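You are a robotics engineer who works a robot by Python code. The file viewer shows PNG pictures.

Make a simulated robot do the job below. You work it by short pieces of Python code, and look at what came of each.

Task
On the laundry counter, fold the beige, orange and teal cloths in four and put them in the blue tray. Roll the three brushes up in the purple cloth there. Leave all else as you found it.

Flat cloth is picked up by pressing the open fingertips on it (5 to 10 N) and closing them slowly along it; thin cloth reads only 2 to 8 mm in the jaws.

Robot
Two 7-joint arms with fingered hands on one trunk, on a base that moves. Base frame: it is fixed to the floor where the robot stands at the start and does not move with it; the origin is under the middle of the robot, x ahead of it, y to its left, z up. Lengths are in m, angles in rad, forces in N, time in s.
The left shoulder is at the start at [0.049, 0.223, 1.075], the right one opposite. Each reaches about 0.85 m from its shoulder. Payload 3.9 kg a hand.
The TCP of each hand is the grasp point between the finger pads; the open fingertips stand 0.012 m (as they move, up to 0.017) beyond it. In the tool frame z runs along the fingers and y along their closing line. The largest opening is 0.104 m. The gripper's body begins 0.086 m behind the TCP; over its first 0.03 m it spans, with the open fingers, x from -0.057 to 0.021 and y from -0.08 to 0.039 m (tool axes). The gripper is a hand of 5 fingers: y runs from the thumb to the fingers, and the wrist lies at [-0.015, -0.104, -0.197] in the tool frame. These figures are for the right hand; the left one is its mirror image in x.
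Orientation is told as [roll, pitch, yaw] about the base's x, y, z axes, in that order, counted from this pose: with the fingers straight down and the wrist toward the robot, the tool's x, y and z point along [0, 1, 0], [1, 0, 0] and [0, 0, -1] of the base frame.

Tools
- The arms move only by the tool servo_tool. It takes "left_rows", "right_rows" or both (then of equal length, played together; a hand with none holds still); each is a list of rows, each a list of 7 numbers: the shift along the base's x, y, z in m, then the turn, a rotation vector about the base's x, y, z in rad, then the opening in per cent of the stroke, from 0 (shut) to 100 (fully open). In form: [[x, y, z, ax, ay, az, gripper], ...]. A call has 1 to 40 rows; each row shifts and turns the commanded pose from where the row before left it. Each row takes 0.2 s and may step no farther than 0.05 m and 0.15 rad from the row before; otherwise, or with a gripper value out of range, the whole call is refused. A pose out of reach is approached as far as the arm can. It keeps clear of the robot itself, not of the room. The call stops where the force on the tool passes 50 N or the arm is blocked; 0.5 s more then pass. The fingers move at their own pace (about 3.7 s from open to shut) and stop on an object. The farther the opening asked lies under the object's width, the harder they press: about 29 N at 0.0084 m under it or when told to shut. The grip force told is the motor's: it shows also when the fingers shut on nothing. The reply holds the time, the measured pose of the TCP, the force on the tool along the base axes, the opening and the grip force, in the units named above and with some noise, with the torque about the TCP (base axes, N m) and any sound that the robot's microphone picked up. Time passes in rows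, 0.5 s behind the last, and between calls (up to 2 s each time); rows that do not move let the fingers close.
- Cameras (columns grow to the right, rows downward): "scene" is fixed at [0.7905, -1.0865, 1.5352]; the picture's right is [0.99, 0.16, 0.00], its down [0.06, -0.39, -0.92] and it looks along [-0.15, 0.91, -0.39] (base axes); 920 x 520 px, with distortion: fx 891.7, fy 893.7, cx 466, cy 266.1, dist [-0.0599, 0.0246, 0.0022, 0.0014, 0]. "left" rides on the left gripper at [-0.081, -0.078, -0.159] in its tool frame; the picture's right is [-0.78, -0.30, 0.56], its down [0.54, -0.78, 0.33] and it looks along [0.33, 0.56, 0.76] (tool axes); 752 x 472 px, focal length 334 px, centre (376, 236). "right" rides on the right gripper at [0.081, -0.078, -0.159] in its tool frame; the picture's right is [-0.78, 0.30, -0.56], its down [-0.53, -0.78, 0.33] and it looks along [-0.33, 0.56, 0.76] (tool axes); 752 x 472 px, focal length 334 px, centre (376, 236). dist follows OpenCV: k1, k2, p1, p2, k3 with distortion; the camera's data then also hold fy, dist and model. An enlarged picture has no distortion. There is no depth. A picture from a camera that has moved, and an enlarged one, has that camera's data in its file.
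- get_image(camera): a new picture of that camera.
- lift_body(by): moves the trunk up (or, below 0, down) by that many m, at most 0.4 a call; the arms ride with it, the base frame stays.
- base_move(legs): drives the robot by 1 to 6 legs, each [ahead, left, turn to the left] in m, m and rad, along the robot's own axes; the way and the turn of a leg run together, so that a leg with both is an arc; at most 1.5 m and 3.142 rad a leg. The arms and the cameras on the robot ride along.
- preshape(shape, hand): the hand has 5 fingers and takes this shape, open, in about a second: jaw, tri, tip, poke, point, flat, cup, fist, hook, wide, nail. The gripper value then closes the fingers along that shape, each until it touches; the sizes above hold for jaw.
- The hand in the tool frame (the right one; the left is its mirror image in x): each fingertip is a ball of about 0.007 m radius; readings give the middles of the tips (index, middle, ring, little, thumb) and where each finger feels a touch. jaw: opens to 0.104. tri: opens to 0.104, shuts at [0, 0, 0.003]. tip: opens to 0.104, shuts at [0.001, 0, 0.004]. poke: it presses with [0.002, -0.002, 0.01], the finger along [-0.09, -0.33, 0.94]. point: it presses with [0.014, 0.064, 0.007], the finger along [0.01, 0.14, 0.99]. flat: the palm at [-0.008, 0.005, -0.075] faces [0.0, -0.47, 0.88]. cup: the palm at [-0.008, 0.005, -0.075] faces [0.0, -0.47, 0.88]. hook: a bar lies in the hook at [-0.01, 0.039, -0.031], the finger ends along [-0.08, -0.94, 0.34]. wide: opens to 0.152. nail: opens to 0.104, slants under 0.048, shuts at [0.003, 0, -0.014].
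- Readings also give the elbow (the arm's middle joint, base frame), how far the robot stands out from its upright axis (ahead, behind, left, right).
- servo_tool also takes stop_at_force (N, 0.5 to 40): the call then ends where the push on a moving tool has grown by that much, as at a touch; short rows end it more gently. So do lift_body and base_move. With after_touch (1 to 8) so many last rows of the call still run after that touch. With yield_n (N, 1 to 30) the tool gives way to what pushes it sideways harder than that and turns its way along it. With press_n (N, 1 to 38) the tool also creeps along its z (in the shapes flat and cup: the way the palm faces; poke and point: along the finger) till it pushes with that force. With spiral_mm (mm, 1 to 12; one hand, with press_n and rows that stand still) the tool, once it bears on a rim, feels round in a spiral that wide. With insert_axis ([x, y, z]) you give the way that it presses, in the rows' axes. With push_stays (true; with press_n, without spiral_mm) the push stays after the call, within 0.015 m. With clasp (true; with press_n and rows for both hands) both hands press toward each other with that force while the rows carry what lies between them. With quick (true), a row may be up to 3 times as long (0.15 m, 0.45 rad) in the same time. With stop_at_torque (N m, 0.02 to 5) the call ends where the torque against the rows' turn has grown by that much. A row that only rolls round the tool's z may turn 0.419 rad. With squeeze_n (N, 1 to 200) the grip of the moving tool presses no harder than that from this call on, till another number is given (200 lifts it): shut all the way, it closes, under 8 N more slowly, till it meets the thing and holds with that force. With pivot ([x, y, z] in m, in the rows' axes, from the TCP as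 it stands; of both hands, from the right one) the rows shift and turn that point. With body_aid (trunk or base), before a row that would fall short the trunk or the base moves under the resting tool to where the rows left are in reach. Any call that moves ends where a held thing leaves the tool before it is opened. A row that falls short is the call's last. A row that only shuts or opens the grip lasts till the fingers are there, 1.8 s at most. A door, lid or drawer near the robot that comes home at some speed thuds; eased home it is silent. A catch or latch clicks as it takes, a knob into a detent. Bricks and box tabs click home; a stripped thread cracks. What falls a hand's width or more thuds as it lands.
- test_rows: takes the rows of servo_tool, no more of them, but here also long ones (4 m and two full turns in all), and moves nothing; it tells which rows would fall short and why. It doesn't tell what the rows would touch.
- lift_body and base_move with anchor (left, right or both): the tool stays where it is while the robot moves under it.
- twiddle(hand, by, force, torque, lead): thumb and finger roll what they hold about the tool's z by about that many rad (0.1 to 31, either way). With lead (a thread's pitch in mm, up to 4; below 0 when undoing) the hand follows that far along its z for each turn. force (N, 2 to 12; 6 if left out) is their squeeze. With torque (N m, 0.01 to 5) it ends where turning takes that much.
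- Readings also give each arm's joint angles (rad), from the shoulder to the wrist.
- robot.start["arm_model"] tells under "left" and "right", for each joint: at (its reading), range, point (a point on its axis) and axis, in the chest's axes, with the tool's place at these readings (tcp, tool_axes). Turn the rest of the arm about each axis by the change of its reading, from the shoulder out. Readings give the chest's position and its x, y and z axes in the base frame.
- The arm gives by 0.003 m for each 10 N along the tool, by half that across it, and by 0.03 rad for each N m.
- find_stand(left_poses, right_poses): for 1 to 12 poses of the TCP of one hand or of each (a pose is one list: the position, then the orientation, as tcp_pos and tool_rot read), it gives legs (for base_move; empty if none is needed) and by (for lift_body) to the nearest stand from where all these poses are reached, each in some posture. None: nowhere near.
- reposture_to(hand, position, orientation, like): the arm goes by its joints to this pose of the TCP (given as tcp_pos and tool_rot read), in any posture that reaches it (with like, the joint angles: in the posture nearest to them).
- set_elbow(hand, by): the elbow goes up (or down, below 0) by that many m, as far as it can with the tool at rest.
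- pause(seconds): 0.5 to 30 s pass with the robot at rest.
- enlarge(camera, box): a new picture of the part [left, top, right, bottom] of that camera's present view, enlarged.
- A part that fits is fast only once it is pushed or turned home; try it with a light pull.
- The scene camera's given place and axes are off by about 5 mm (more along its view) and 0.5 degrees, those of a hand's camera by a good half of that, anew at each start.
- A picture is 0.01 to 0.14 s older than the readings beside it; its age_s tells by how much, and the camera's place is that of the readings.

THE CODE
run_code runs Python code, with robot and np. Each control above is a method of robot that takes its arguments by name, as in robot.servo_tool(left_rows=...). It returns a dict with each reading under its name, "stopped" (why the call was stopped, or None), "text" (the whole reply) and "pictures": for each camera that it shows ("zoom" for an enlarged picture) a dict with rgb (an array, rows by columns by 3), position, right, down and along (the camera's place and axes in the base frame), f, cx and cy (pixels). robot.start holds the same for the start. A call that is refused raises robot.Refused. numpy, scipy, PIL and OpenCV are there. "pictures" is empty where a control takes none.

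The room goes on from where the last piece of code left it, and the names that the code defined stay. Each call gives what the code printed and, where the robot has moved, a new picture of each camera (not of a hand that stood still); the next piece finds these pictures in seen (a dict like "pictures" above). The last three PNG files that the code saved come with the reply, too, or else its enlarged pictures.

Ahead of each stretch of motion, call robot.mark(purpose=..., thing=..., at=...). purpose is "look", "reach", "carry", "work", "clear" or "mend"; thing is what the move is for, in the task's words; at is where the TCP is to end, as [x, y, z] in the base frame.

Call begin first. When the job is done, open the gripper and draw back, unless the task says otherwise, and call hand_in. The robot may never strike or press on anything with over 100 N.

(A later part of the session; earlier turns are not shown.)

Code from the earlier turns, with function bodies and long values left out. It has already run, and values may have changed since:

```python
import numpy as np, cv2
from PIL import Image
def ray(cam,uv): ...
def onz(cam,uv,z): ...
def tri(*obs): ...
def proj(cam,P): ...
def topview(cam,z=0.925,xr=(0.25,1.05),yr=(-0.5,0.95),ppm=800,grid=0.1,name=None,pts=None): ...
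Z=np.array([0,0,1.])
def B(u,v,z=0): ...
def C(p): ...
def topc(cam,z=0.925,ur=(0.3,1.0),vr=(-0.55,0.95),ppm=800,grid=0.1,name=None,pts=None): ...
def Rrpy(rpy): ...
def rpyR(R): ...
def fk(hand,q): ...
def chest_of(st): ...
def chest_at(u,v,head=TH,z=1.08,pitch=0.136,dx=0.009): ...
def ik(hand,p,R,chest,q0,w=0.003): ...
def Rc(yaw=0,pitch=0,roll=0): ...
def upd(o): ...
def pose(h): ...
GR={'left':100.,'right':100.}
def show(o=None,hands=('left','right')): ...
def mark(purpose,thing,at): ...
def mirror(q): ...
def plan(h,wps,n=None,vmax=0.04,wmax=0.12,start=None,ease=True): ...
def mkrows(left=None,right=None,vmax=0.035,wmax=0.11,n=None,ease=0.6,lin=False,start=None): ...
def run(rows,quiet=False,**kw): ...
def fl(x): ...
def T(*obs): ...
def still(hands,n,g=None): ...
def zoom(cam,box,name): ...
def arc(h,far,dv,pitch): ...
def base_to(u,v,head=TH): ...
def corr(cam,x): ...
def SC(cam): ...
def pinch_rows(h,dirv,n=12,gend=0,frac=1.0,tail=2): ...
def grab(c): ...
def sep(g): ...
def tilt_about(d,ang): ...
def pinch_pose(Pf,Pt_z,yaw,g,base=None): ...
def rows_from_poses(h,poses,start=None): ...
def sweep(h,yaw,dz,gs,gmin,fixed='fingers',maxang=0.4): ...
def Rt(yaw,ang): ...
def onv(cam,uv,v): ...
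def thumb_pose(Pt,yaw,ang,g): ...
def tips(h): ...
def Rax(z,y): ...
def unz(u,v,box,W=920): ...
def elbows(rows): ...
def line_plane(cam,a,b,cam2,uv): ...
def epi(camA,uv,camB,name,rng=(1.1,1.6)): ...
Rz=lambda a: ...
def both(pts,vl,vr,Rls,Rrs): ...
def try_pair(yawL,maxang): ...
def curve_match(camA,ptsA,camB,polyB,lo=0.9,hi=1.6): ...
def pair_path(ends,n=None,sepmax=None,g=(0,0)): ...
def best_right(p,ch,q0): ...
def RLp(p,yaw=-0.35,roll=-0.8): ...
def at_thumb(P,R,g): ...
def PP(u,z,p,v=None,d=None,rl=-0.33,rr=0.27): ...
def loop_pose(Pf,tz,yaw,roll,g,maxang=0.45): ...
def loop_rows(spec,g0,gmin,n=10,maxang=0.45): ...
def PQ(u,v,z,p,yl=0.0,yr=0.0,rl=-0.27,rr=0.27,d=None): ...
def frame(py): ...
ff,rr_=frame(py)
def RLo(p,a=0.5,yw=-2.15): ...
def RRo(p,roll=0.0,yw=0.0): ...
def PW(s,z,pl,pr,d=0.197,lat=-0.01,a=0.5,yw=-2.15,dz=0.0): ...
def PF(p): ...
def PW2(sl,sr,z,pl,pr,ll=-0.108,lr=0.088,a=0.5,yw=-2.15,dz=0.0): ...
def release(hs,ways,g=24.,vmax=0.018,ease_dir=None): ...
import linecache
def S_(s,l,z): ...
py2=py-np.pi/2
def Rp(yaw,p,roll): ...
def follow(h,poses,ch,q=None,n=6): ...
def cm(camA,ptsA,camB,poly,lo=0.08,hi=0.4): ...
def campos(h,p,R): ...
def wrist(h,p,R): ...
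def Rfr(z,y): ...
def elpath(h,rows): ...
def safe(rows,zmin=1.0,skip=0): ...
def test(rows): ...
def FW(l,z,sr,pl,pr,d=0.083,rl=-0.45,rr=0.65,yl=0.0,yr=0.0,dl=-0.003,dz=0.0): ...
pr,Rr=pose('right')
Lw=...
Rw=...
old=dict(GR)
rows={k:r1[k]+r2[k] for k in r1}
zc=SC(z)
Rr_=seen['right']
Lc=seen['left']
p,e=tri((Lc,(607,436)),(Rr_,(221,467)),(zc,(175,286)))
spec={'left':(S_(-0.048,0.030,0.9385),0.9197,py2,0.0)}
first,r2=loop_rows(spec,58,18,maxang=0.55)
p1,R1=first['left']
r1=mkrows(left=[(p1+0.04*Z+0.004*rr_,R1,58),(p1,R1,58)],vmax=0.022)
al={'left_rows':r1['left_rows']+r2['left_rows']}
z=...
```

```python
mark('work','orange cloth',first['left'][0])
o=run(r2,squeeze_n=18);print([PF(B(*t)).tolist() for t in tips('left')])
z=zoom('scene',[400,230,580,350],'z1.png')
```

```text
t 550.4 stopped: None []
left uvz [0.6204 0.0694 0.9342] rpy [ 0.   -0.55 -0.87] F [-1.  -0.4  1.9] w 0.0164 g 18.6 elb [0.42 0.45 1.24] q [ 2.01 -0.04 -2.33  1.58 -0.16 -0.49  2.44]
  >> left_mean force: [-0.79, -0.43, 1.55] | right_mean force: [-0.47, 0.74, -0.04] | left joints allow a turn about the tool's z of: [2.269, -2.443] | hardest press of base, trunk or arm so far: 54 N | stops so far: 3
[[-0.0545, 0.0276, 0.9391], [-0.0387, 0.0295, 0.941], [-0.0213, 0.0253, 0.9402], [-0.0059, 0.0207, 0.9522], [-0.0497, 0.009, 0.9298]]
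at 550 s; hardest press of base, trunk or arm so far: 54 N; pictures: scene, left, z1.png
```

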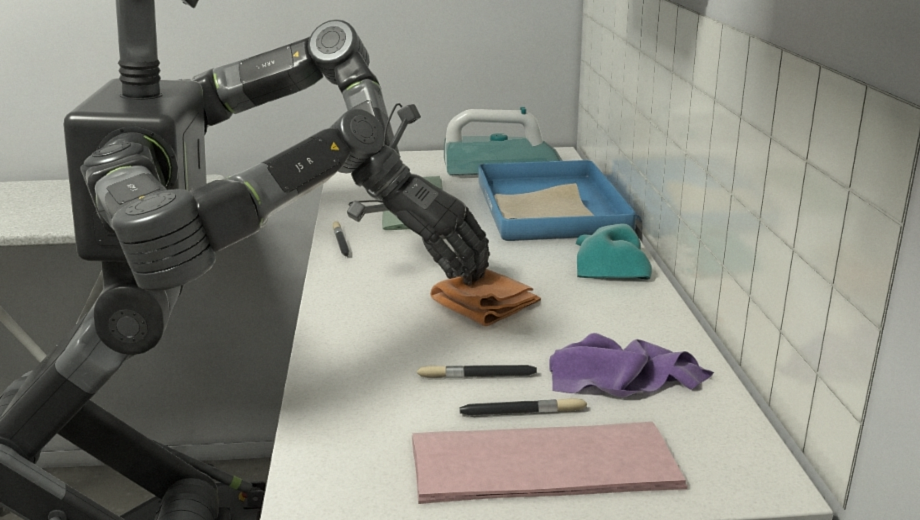

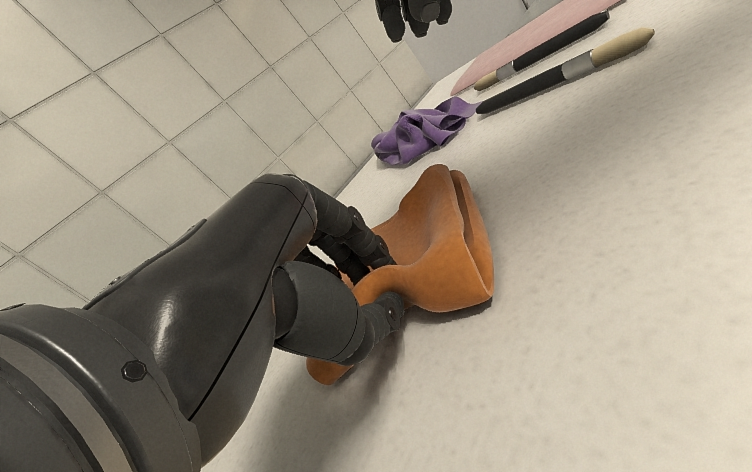

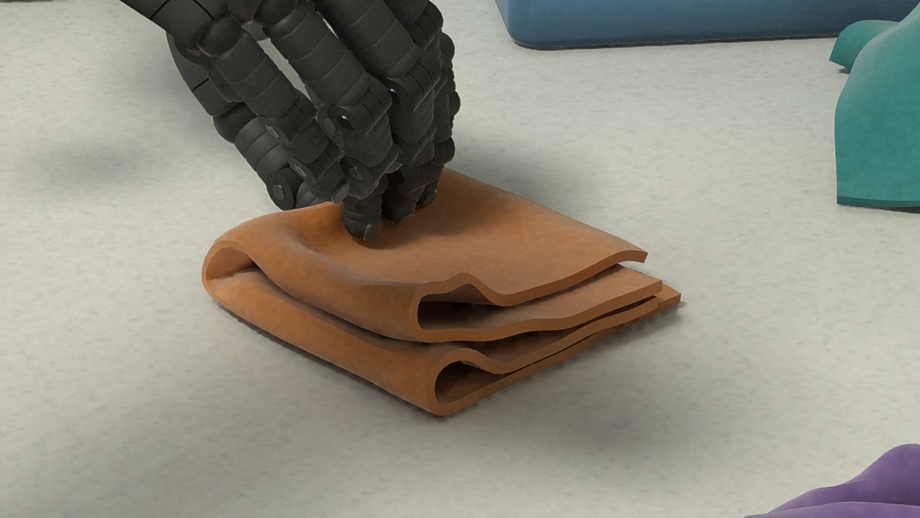

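```python
Lw=[(B(0.628,0.06,0.985),Rp(py2,-0.62,0),0),(B(0.65,0.10,1.07),Rp(-0.78,-0.65,0),0),(B(0.73,0.32,1.12),Rp(-0.42,-0.65,0),0),(B(0.82,0.51,1.112),Rp(-0.1,-0.68,0),0),(B(0.855,0.553,1.07),Rp(0,-0.7,0),0)]
rows=mkrows(left=Lw,vmax=0.032)
print(np.round(elpath('left',rows)[::3],2).tolist())
if safe(rows,1.07):
    mark('carry','orange cloth',Lw[-1][0]);o=run(rows)
    z=zoom('scene',[460,90,660,250],'z1.png')
```

```text
[[0.42, 0.44, 1.24], [0.42, 0.45, 1.26], [0.39, 0.47, 1.31], [0.37, 0.5, 1.34], [0.35, 0.55, 1.36], [0.34, 0.6, 1.34], [0.34, 0.63, 1.32], [0.35, 0.64, 1.3], [0.37, 0.64, 1.26]]
25 rows: every row is in reach
left_rows lowest elbow 1.246 end [0.37 0.64 1.25]
t 555.9 stopped: None []
left uvz [0.8566 0.5532 1.0699] rpy [ 0.  -0.7 -0. ] F [-0.3  0.4  0.1] w 0.0132 g 18.0 elb [0.37 0.67 1.21] q [ 1.96  0.69 -2.1   1.2   0.44 -0.4   1.56]
  >> left joints allow a turn about the tool's z of: [1.222, -1.745] | hardest press of base, trunk or arm so far: 54 N | stops so far: 3
at 557 s; hardest press of base, trunk or arm so far: 54 N; pictures: scene, left, z1.png
```

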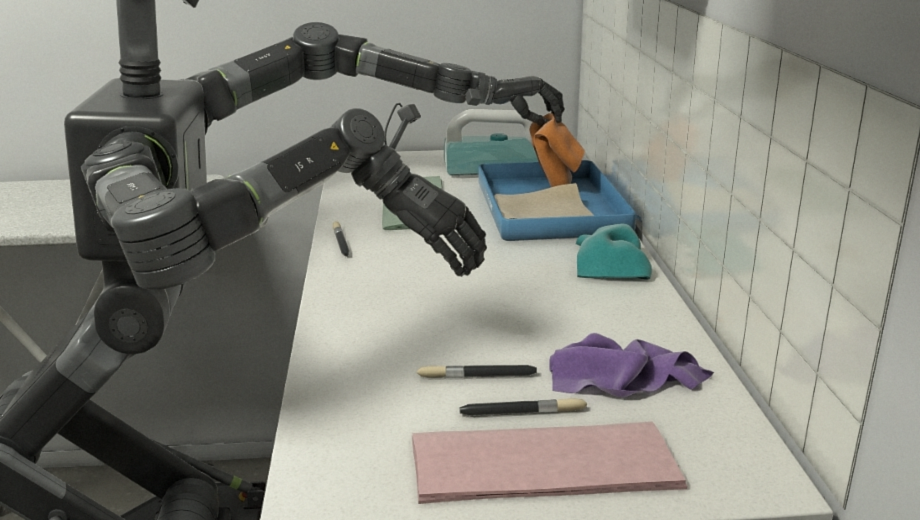

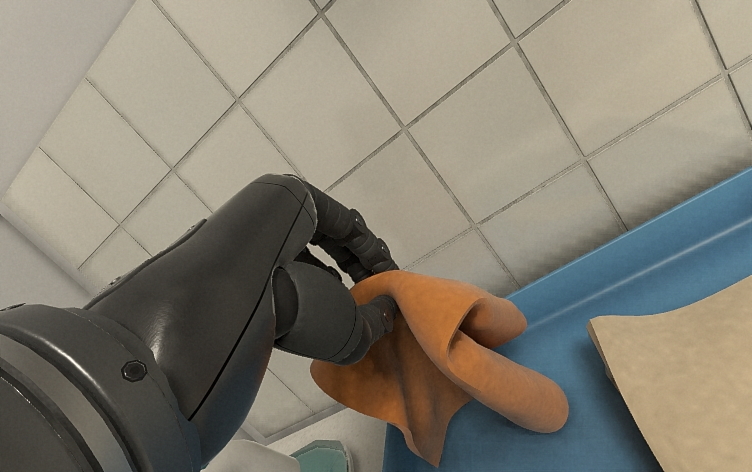

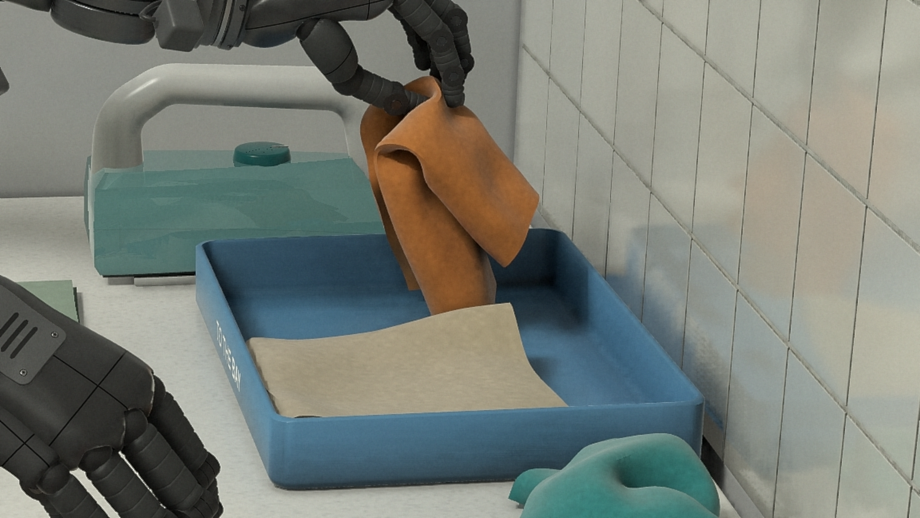

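```python
zl=zoom('left',[280,240,620,472],'zl.png');zs=zoom('scene',[515,100,605,200],'zs.png');Rr_=grab('right');Image.fromarray(Rr_['rgb']).save('r.png')
```

```text
at 557 s; hardest press of base, trunk or arm so far: 54 N; pictures: zl.png, zs.png, r.png
```

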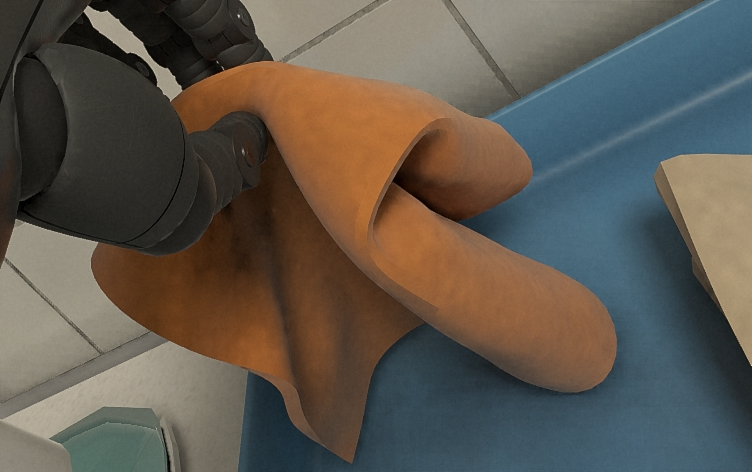

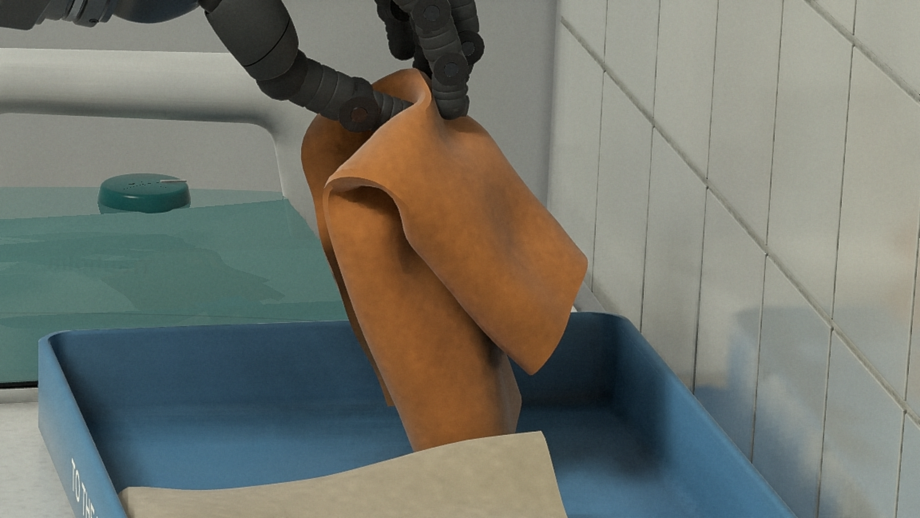

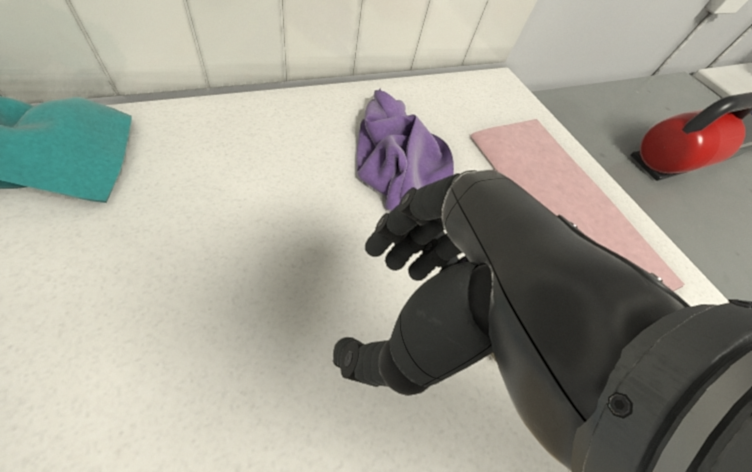

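```python
S=SC(zs)
print('left bottom',T((S,(388,405)),(zl,(352,462))))
print('top half closed corner',T((S,(535,373)),(zl,(530,180))))
print('fold right',T((S,(326,186)),(zl,(368,262))),'fold left',T((S,(302,150)),(zl,(92,262))))
for z_ in (0.935,0.945,0.955): print(z_,np.round(C(onz(zl,(572,390),z_)),3),np.round(C(onz(zl,(615,350),z_)),3))
print('beige corner',T((S,(541,432)),(zl,(660,160))))
print('tray far-left corner',np.round(C(onz(S,(615,318),0.958)),3),'near-left',np.round(C(onz(S,(45,337),0.958)),3))
```

```text
left bottom (array([0.86  , 0.6121, 0.925 ]), [0.0028, 0.0028])
top half closed corner (array([0.897 , 0.5044, 0.9718]), [0.0022, 0.0022])
fold right (array([0.8127, 0.5307, 1.0423]), [0.0003, 0.0003]) fold left (array([0.8182, 0.5926, 1.0558]), [0.0152, 0.0152])
0.935 [0.853 0.526 0.935] [0.86  0.509 0.935]
0.945 [0.845 0.523 0.945] [0.852 0.508 0.945]
0.955 [0.837 0.521 0.955] [0.844 0.506 0.955]
beige corner (array([0.8921, 0.4662, 0.9601]), [0.0029, 0.0029])
tray far-left corner [0.955 0.614 0.958] near-left [0.71  0.613 0.958]
at 557 s; hardest press of base, trunk or arm so far: 54 N; pictures: none, as the robot has not moved
```

```python
print('left rim',np.round(C(onz(zl,(247,375),0.958)),3),np.round(C(onz(zl,(241,465),0.958)),3),'far rim',np.round(C(onz(zl,(520,97),0.958)),3))
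v0=0.545
Lw=[(B(0.893,v0,1.07),Rp(0,-0.72,0),0),(B(0.862,v0,1.054),Rp(0,-0.72,0),0),(B(0.824,v0,1.025),Rp(0,-0.68,0),0),(B(0.797,v0,0.988),Rp(0,-0.58,0),0),(B(0.787,v0,0.955),Rp(0,-0.48,0),0)]
rows=mkrows(left=Lw,vmax=0.016)
if safe(rows,1.07):
    mark('carry','orange cloth',Lw[-1][0]);o=run(rows)
    z=zoom('scene',[470,120,640,245],'z1.png')
```

```text
left rim [0.887 0.64  0.958] [0.85  0.638 0.958] far rim [0.968 0.497 0.958]
15 rows: every row is in reach
left_rows lowest elbow 1.184 end [0.35 0.69 1.19]
t 561.4 stopped: None []
left uvz [0.7863 0.545  0.9538] rpy [-0.   -0.48  0.01] F [-0.6  0.1  1.2] w 0.0132 g 17.7 elb [0.35 0.69 1.19] q [ 1.91  0.78 -2.18  1.45  0.49 -0.52  1.57]
  >> left joints allow a turn about the tool's z of: [1.571, -2.269] | hardest press of base, trunk or arm so far: 54 N | stops so far: 3
at 562 s; hardest press of base, trunk or arm so far: 54 N; pictures: scene, left, z1.png
```

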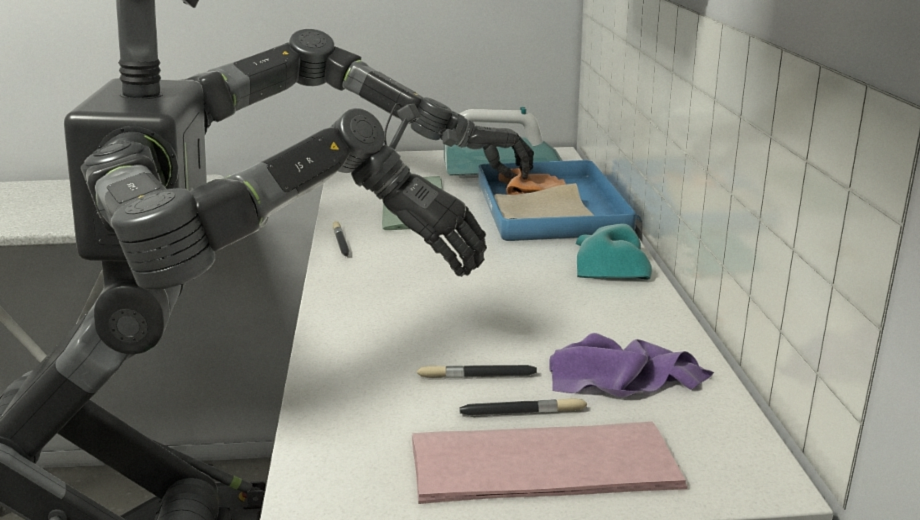

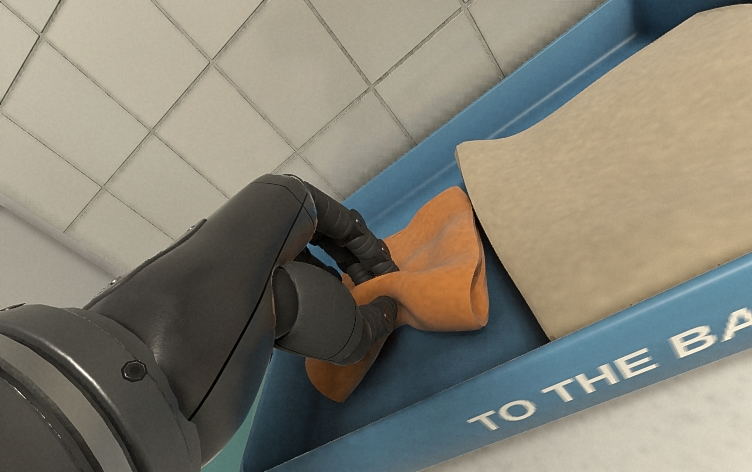

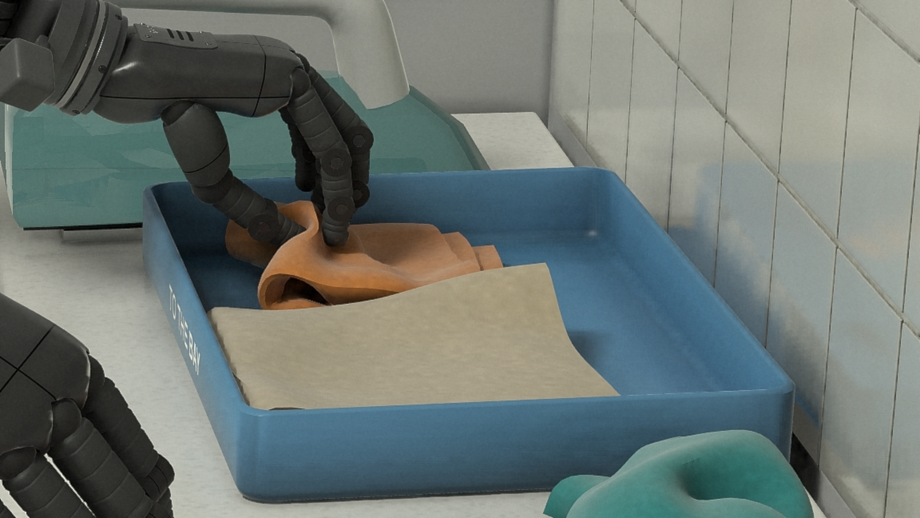

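```python
p,R=pose('left');print(tips('left'))
Lw=[(B(0.781,v0,0.952),Rp(0,-0.38,0),26),(B(0.776,v0,0.958),Rp(0,-0.22,0),42),(B(0.776,v0,0.99),Rp(0,-0.2,0),46),(B(0.755,0.53,1.05),Rp(-0.15,-0.15,0),46)]
r1=mkrows(left=Lw[:2],n=7,ease=0)
old=dict(GR);GR.update(left=42);r2=mkrows(left=Lw[2:],vmax=0.02,start={'left':Lw[1][:2]});GR.update(old)
rows={k:r1[k]+r2[k] for k in r1}
if safe(rows,1.07):
    mark('clear','orange cloth',Lw[-1][0]);o=run(rows)
    z=zoom('scene',[470,130,620,240],'z1.png');zl=zoom('left',[280,240,620,472],'zl.png')
```

```text
[[0.7979 0.5394 0.9565]
 [0.8026 0.5554 0.9592]
 [0.7964 0.5729 0.9582]
 [0.7917 0.5887 0.9704]
 [0.781  0.5495 0.9505]]
13 rows: every row is in reach
left_rows lowest elbow 1.198 end [0.34 0.67 1.26]
t 564.5 stopped: None []
left uvz [0.7547 0.5291 1.0505] rpy [ 0.01 -0.15 -0.16] F [-0.6 -0.2  0.2] w 0.0474 g 0.0 elb [0.35 0.68 1.24] q [ 2.1   0.74 -2.04  1.3   1.6  -0.77  0.46]
  >> left joints allow a turn about the tool's z of: [1.047, -1.92] | hardest press of base, trunk or arm so far: 54 N | stops so far: 3
at 565 s; hardest press of base, trunk or arm so far: 54 N; pictures: scene, left, z1.png, zl.png
```

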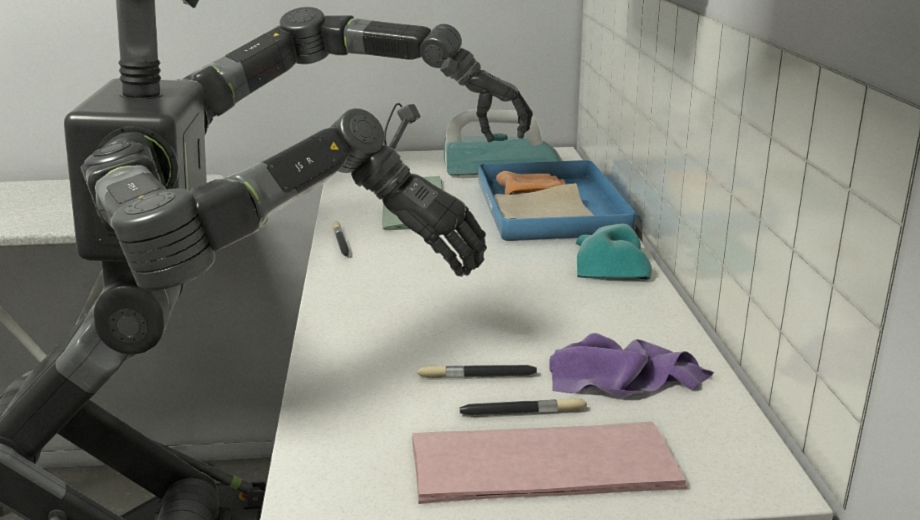

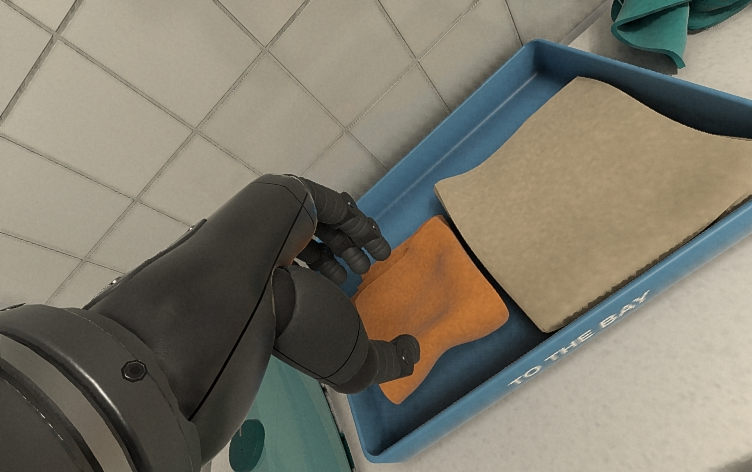

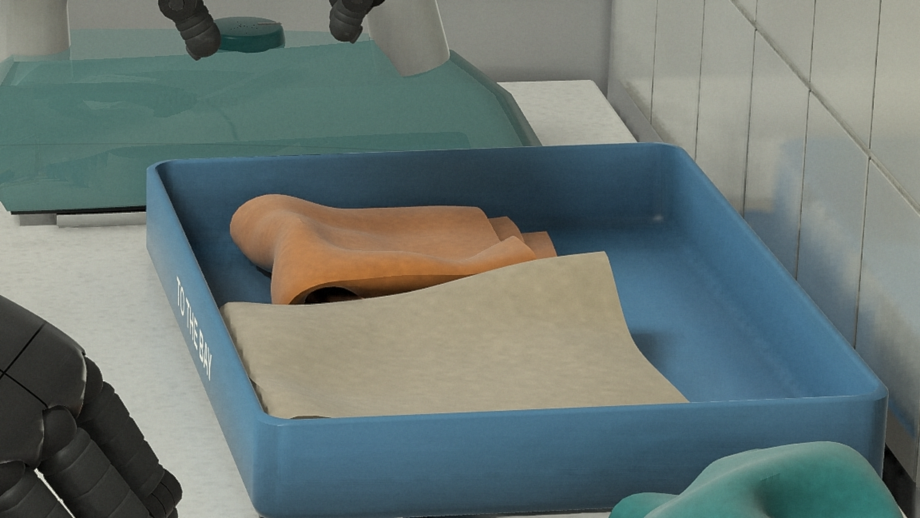

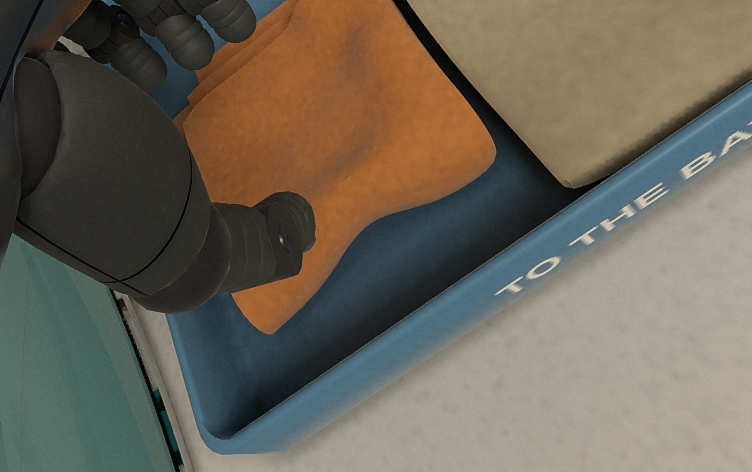

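```python
zl=zoom('left',[300,170,560,420],'zl.png')
im=topc(zl,z=0.938,ur=(0.70,0.96),vr=(0.42,0.66),ppm=3000,grid=0.02,name='t.png')
S=SC(z)
for q in ((480,207),(510,217),(548,232),(232,222),(272,290)): print(q,np.round(C(onv(S,q,0.605)),3))
```

```text
(480, 207) [0.988 0.368 0.935]
(510, 217) [1.002 0.364 0.93 ]
(548, 232) [1.02  0.359 0.922]
(232, 222) [0.875 0.397 0.932]
(272, 290) [0.894 0.392 0.898]
at 565 s; hardest press of base, trunk or arm so far: 54 N; pictures: zl.png, t.png
```

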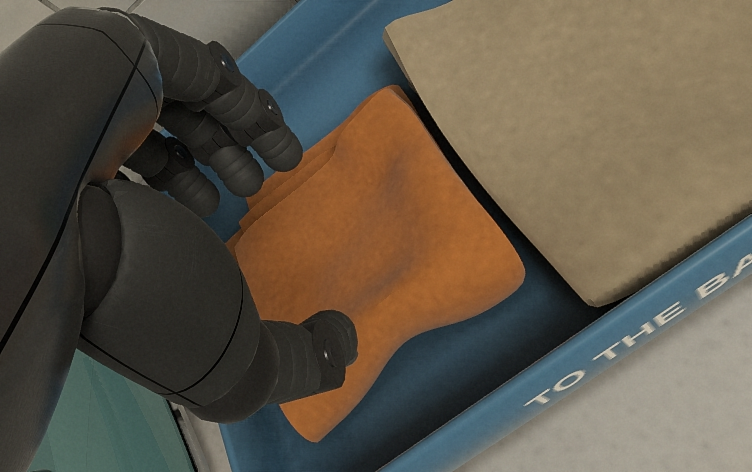

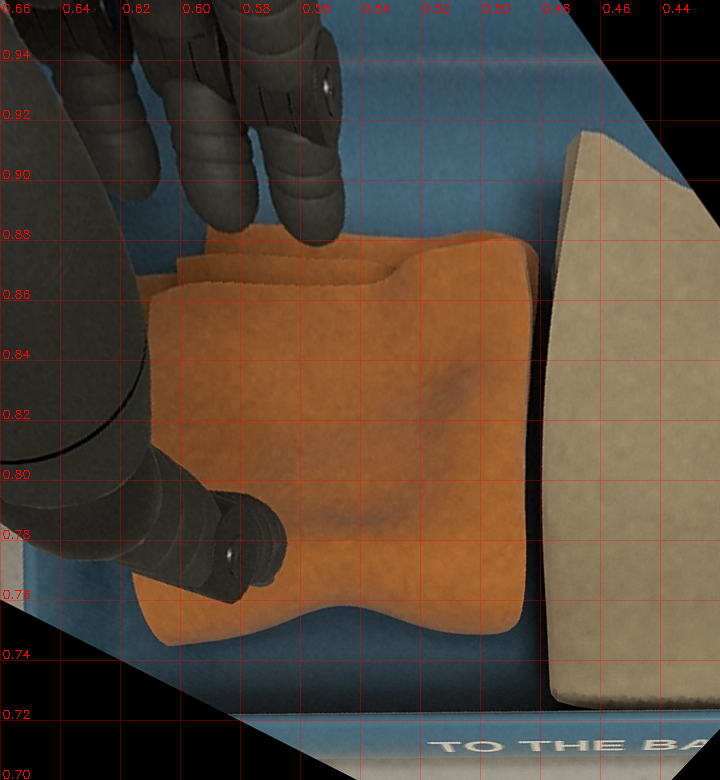

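```python
zt_s=zoom('scene',[560,210,670,290],'zs.png');zt_l=zoom('left',[590,0,752,100],'zl.png');zt_r=zoom('right',[0,80,190,220],'zr.png')
```

```text
at 565 s; hardest press of base, trunk or arm so far: 54 N; pictures: zs.png, zl.png, zr.png
```

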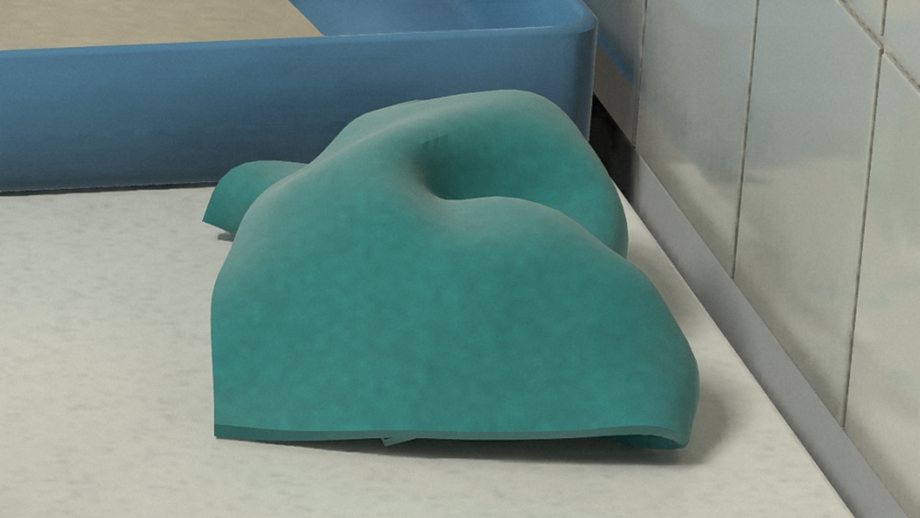

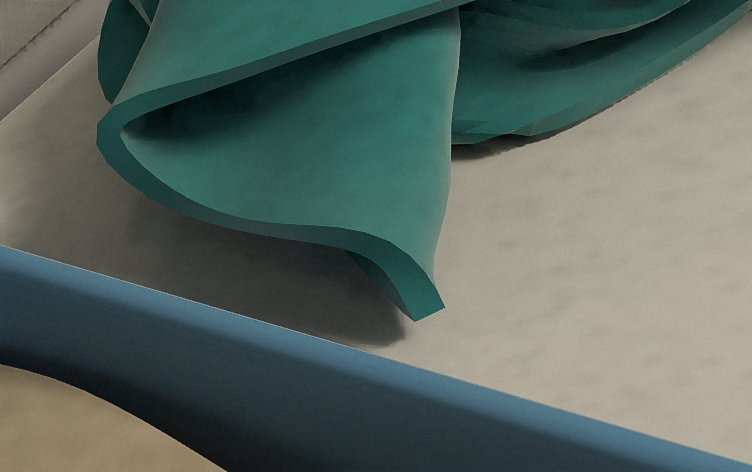

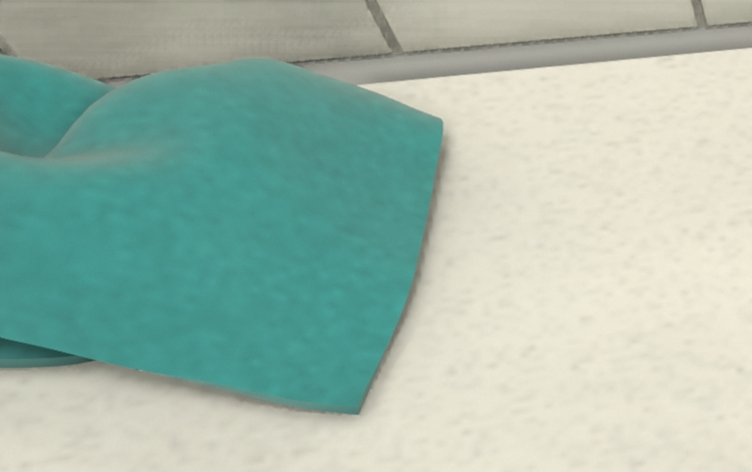

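```python
S=SC(zt_s)
print('Q',T((S,(204,220)),(zt_l,(430,314))),'P',T((S,(215,432)),(zt_r,(359,412))),'far right',T((S,(690,440)),(zt_r,(443,122))))
print('tray wall',np.round(C(onz(zt_l,(400,358),0.958)),3))
RLt=Rp(-0.3,-0.5,-0.12);RRt=Rp(0.45,-0.4,0.12)
Lw=[(B(0.745,0.38,1.05),Rp(-0.25,-0.3,-0.05),50),(B(0.745,0.275,1.02),RLt,52),(B(0.755,0.255,0.985),RLt,55)]
Rw=[(B(0.66,0.0,1.03),Rp(-0.2,-0.15,0.3),50),(B(0.735,0.07,1.0),Rp(0.3,-0.35,0.15),50),(B(0.765,0.105,0.97),RRt,50)]
rows=mkrows(left=Lw,right=Rw,vmax=0.032)
print(np.linalg.norm(campos('left',*Lw[-1][:2])-campos('right',*Rw[-1][:2])))
if safe(rows,1.07):
    mark('reach','teal cloth',Rw[-1][0]);o=run(rows)
```

```text
Q (array([0.8449, 0.2502, 0.9153]), [0.0015, 0.0015]) P (array([0.8173, 0.1094, 0.9151]), [0.0029, 0.0029]) far right (array([0.9337, 0.0774, 0.9215]), [0.0025, 0.0025])
tray wall [0.813 0.29  0.958]
0.14112870403711422
14 rows: every row is in reach
left_rows lowest elbow 1.169 end [0.42 0.59 1.17]
right_rows lowest elbow 1.127 end [ 0.38 -0.17  1.13]
t 568.0 stopped: None []
left uvz [0.7552 0.2547 0.9846] rpy [-0.12 -0.5  -0.3 ] F [-0.5 -0.2  0.2] w 0.0556 g 0.1 elb [0.42 0.59 1.18] q [ 1.79  0.41 -1.89  1.48  0.55 -0.61  1.52]
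right uvz [0.7652 0.1048 0.9705] rpy [ 0.12 -0.4   0.45] F [-0.2  0.7  0. ] w 0.0512 g 0.1 elb [ 0.37 -0.17  1.13] q [ 1.61  0.72 -1.6   1.37  1.38 -0.47  0.33]
  >> left joints allow a turn about the tool's z of: [1.745, -2.094] | right joints allow a turn about the tool's z of: [0.0, 0.0] | hardest press of base, trunk or arm so far: 54 N | stops so far: 3
at 568 s; hardest press of base, trunk or arm so far: 54 N; pictures: scene, right, left
```

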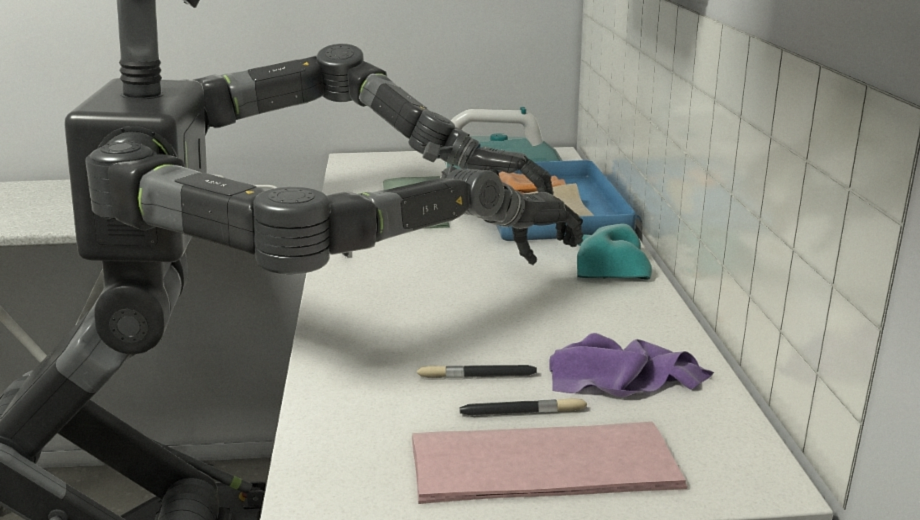

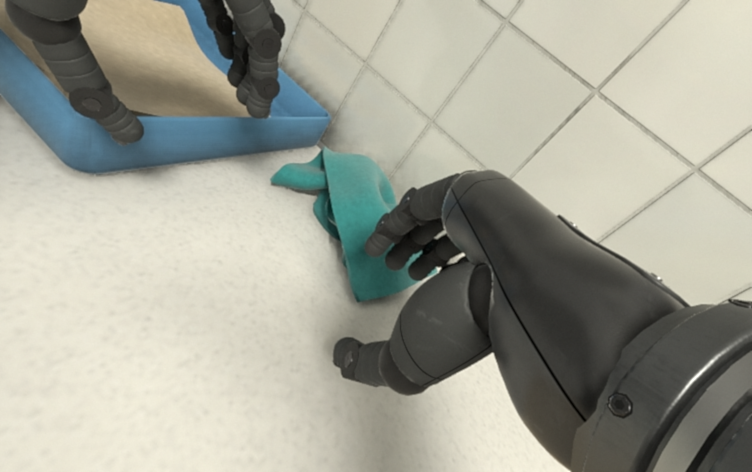

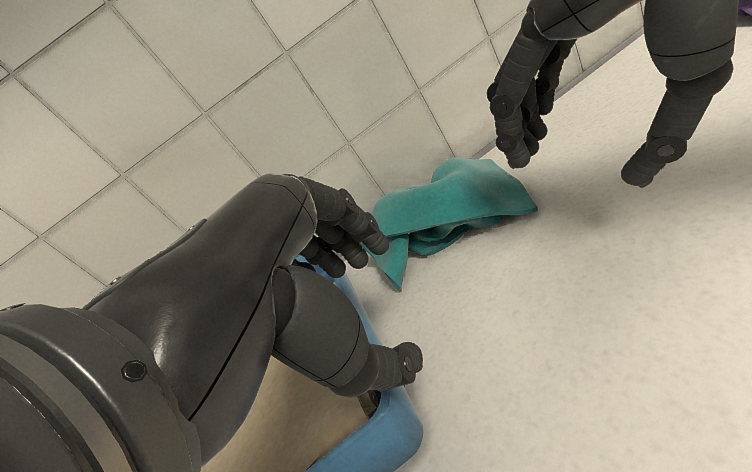

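```python
zl=zoom('left',[340,150,560,300],'zl.png');zr=zoom('right',[220,130,470,320],'zr.png');zl2=zoom('left',[350,200,470,300],'zl2.png')
```

```text
at 568 s; hardest press of base, trunk or arm so far: 54 N; pictures: zl.png, zr.png, zl2.png
```

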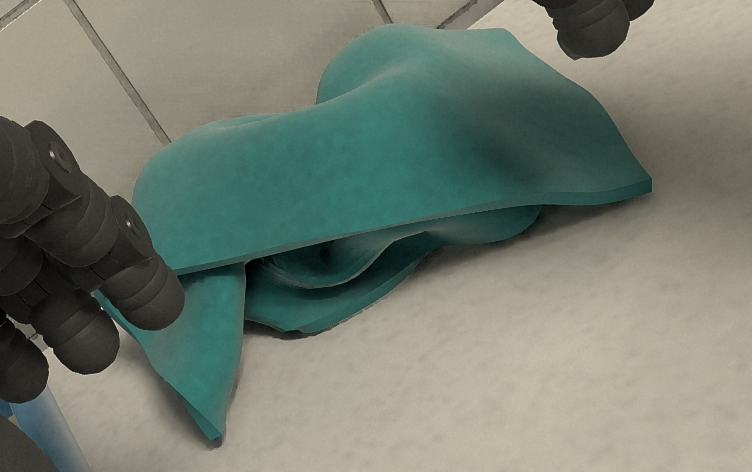

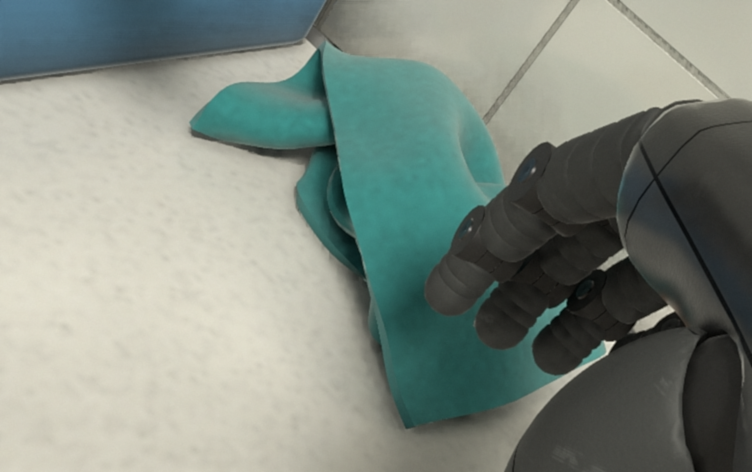

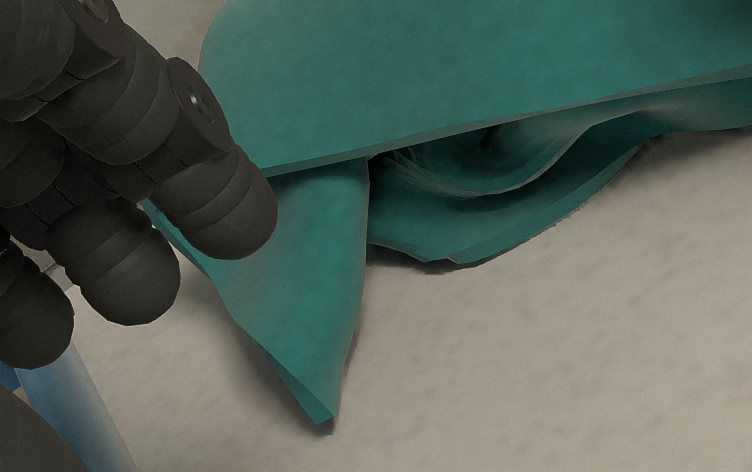

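```python
print('P',T((zl,(651,186)),(zr,(408,426))),'Q',T((zl,(213,437)),(zr,(191,127))))
print(curve_match(zl,[(620,192),(580,198),(545,199),(500,202),(450,212),(350,233),(250,257)],zr,[(408,426),(395,385),(385,350),(370,290),(358,240),(340,170),(332,120),(322,50)],0.15,0.45))
print('side edge',curve_match(zl,[(635,160),(610,115),(585,88),(550,66)],zr,[(408,426),(470,413),(530,392),(600,355)],0.15,0.45))
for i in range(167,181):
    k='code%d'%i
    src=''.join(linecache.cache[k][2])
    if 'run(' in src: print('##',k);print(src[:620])
```

```text
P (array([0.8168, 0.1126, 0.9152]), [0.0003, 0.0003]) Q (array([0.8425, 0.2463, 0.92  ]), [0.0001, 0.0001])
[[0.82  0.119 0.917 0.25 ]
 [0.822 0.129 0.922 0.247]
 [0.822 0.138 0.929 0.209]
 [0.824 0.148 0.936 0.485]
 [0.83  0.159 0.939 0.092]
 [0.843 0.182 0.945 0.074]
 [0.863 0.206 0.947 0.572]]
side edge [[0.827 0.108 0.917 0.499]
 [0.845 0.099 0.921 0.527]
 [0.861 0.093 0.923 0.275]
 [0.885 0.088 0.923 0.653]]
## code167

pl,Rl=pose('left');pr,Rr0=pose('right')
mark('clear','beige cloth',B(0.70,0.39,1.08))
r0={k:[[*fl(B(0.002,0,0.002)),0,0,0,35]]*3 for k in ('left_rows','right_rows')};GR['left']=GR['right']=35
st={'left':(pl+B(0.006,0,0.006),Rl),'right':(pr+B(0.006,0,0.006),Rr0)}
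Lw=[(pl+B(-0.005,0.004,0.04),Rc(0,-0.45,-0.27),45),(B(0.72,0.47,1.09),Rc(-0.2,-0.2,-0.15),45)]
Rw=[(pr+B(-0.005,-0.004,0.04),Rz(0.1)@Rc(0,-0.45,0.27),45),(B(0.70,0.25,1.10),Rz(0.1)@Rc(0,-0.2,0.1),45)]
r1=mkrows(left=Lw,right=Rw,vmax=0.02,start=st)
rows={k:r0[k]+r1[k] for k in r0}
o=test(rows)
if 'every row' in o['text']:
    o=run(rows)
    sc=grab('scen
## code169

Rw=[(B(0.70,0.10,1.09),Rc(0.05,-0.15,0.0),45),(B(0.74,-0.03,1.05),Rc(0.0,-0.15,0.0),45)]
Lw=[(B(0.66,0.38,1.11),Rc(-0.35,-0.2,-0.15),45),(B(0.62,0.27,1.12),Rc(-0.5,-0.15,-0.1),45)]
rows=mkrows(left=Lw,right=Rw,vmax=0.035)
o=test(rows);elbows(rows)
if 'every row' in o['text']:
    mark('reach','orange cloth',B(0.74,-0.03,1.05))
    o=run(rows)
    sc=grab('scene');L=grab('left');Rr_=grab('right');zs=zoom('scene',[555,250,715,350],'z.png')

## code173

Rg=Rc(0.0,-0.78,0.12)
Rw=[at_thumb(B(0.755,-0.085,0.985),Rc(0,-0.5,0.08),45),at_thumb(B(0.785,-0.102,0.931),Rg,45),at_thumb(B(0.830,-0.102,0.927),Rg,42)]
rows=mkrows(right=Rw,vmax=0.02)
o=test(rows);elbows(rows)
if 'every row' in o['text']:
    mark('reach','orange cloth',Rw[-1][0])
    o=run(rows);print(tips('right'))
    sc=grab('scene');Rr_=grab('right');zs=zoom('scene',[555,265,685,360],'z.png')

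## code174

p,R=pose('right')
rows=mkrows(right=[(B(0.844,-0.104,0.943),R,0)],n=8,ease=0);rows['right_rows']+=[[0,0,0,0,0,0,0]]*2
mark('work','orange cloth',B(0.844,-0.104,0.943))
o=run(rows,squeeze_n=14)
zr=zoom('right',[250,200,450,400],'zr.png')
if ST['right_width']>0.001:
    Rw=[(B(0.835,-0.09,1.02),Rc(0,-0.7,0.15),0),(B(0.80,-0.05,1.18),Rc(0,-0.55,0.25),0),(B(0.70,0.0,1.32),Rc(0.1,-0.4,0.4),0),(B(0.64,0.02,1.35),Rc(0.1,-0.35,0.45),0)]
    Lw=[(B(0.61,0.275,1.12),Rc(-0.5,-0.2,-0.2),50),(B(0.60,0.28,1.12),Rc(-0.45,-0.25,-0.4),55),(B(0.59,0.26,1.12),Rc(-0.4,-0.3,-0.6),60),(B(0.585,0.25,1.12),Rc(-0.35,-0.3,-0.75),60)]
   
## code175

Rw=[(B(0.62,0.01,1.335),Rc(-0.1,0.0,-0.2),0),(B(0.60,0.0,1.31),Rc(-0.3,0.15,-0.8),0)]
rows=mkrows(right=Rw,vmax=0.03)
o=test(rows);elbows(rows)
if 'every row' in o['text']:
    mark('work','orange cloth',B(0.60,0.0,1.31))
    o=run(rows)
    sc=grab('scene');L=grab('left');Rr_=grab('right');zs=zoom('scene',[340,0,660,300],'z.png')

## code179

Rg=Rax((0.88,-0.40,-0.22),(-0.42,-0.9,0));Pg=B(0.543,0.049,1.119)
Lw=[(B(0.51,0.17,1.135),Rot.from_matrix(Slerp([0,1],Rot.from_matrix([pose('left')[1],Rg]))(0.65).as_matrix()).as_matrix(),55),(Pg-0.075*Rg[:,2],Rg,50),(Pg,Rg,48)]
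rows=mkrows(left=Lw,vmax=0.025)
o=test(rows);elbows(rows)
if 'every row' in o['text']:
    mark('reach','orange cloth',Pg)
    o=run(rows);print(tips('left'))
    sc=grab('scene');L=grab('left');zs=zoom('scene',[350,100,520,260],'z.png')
at 568 s; hardest press of base, trunk or arm so far: 54 N; pictures: none, as the robot has not moved
```

```python
RRg=Rz(0.1)@Rc(0,-0.7,0.35)
Pfin=B(0.855,0.125,0.947)
def at_fing(P,R,g): return (P-R@np.array([0,sep(g)/2,0.004]),R,g)
print(np.round(C(at_fing(Pfin,RRg,34)[0]+RRg@np.array([0,-sep(34)/2,0.0028])),4))
Rw=[at_thumb(B(0.785,0.128,0.928),RRg,44),at_thumb(B(0.808,0.133,0.9203),RRg,38)]
rows=mkrows(right=Rw,vmax=0.018,wmax=0.09)
if safe(rows,1.05):
    mark('reach','teal cloth',Rw[-1][0]);o=run(rows);print(tips('right'))
    zl=zoom('left',[420,150,600,270],'zl.png');zr=zoom('right',[260,180,480,400],'zr.png')
```

```text
[0.8156 0.1317 0.918 ]
10 rows: every row is in reach
right_rows lowest elbow 0.992 end [ 0.38 -0.11  0.99]
at 568 s; hardest press of base, trunk or arm so far: 54 N; pictures: scene
```

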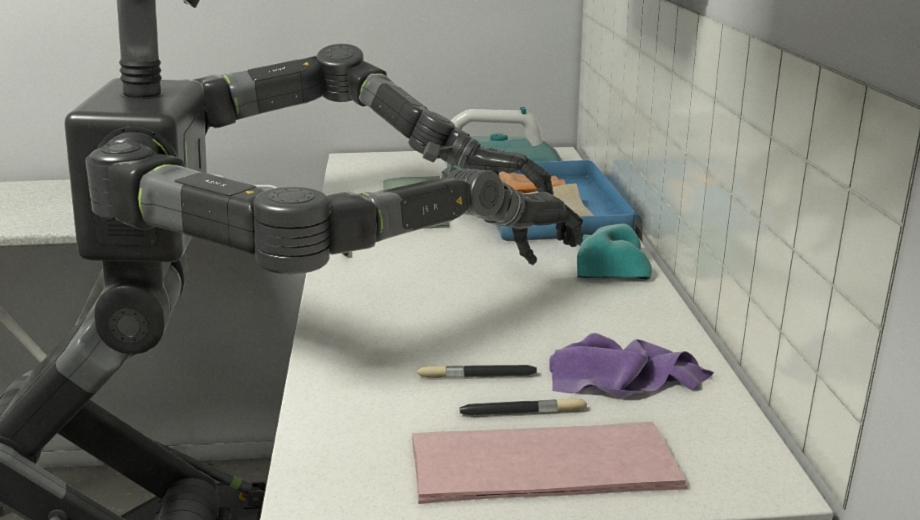

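```python
for yw,pt,rl in ((0.1,-0.6,0.15),(0.2,-0.6,0.15),(0.2,-0.55,0.2),(0.25,-0.6,0.1),(0.2,-0.62,0.25)):
    R_=Rz(yw)@Rc(0,pt,rl)
    rows=mkrows(right=[at_thumb(B(0.785,0.128,0.928),R_,44),at_thumb(B(0.808,0.133,0.9203),R_,38)],vmax=0.018,wmax=0.09)
    print(yw,pt,rl,np.round(elpath('right',rows)[-1],3),np.round(C(R_[:,1]),2),np.round(C(R_[:,2]),2))
```

```text
0.1 -0.6 0.15 [ 0.399 -0.108  1.038] [ 0.83 -0.    0.56] [ 0.55  0.18 -0.82]
0.2 -0.6 0.15 [ 0.397 -0.114  1.039] [0.83 0.08 0.56] [ 0.53  0.23 -0.82]
0.2 -0.55 0.2 [ 0.4   -0.114  1.052] [0.86 0.07 0.51] [ 0.48  0.27 -0.84]
0.25 -0.6 0.1 [ 0.398 -0.115  1.043] [0.81 0.15 0.56] [ 0.53  0.22 -0.82]
0.2 -0.62 0.25 [ 0.391 -0.117  1.027] [0.83 0.02 0.56] [ 0.53  0.31 -0.79]
at 568 s; hardest press of base, trunk or arm so far: 54 N; pictures: none, as the robot has not moved
```

```python
RRg=Rz(0.15)@Rc(0,-0.62,0.25)
Rw=[at_thumb(B(0.785,0.128,0.928),RRg,44),at_thumb(B(0.808,0.132,0.9203),RRg,38)]
mark('reach','teal cloth',Rw[-1][0])
o=upd(robot.set_elbow(hand='right',by=0.08));show(o,['right'])
rows=mkrows(right=Rw,vmax=0.018,wmax=0.09)
if safe(rows,1.06):
    o=run(rows);print(tips('right'))
    zl=zoom('left',[420,150,600,270],'zl.png');zr=zoom('right',[260,180,480,400],'zr.png')
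```

```text
t 569.2 stopped: None []
right uvz [0.7659 0.1051 0.9716] rpy [ 0.12 -0.4   0.45] F [-0.5  0.8  0.2] w 0.0512 g 0.2 elb [ 0.38 -0.15  1.21] q [ 1.95  0.64 -2.17  1.37  1.71 -0.17  0.35]
8 rows: every row is in reach
right_rows lowest elbow 1.059 end [ 0.4  -0.12  1.06]
at 569 s; hardest press of base, trunk or arm so far: 54 N; pictures: scene
```

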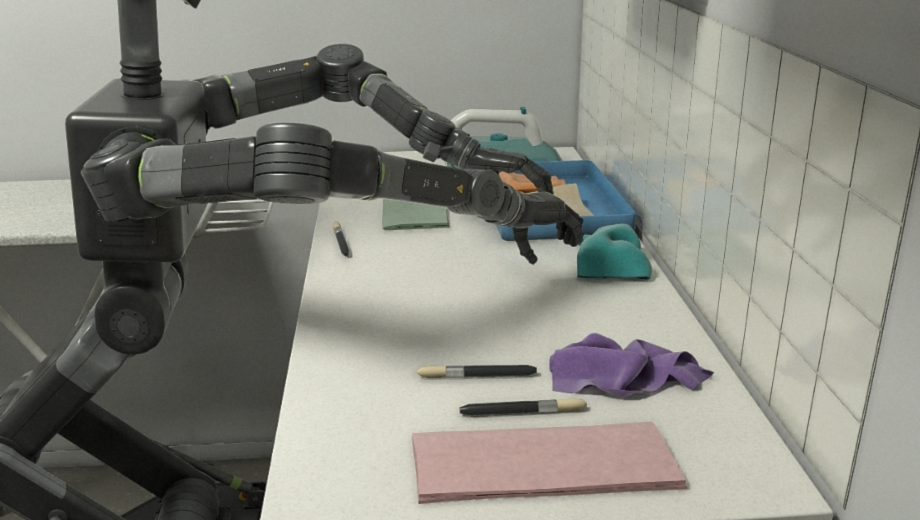

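```python
RRg=Rz(0.15)@Rc(0,-0.6,0.2)
Rw=[at_thumb(B(0.785,0.128,0.928),RRg,44),at_thumb(B(0.808,0.132,0.9203),RRg,38)]
rows=mkrows(right=Rw,vmax=0.018,wmax=0.09)
if safe(rows,1.05):
    o=run(rows);print(tips('right'))
    zl=zoom('left',[420,130,600,270],'zl.png');zr=zoom('right',[260,180,480,400],'zr.png')
```

```text
8 rows: every row is in reach
right_rows lowest elbow 1.07 end [ 0.4  -0.12  1.07]
t 571.4 stopped: None []
right uvz [0.8277 0.1317 0.936 ] rpy [ 0.23 -0.59  0.02] F [-0.5  0.8  0.1] w 0.0406 g 0.1 elb [ 0.4  -0.12  1.07] q [ 1.43  0.53 -1.52  1.27  0.26 -0.56  1.47]
  >> right joints allow a turn about the tool's z of: [1.92, -1.396] | hardest press of base, trunk or arm so far: 54 N | stops so far: 3
[[0.8518 0.139  0.9482]
 [0.8535 0.1231 0.9456]
 [0.854  0.1059 0.946 ]
 [0.8527 0.0876 0.954 ]
 [0.8064 0.1322 0.9183]]
at 571 s; hardest press of base, trunk or arm so far: 54 N; pictures: scene, right, zl.png, zr.png
```

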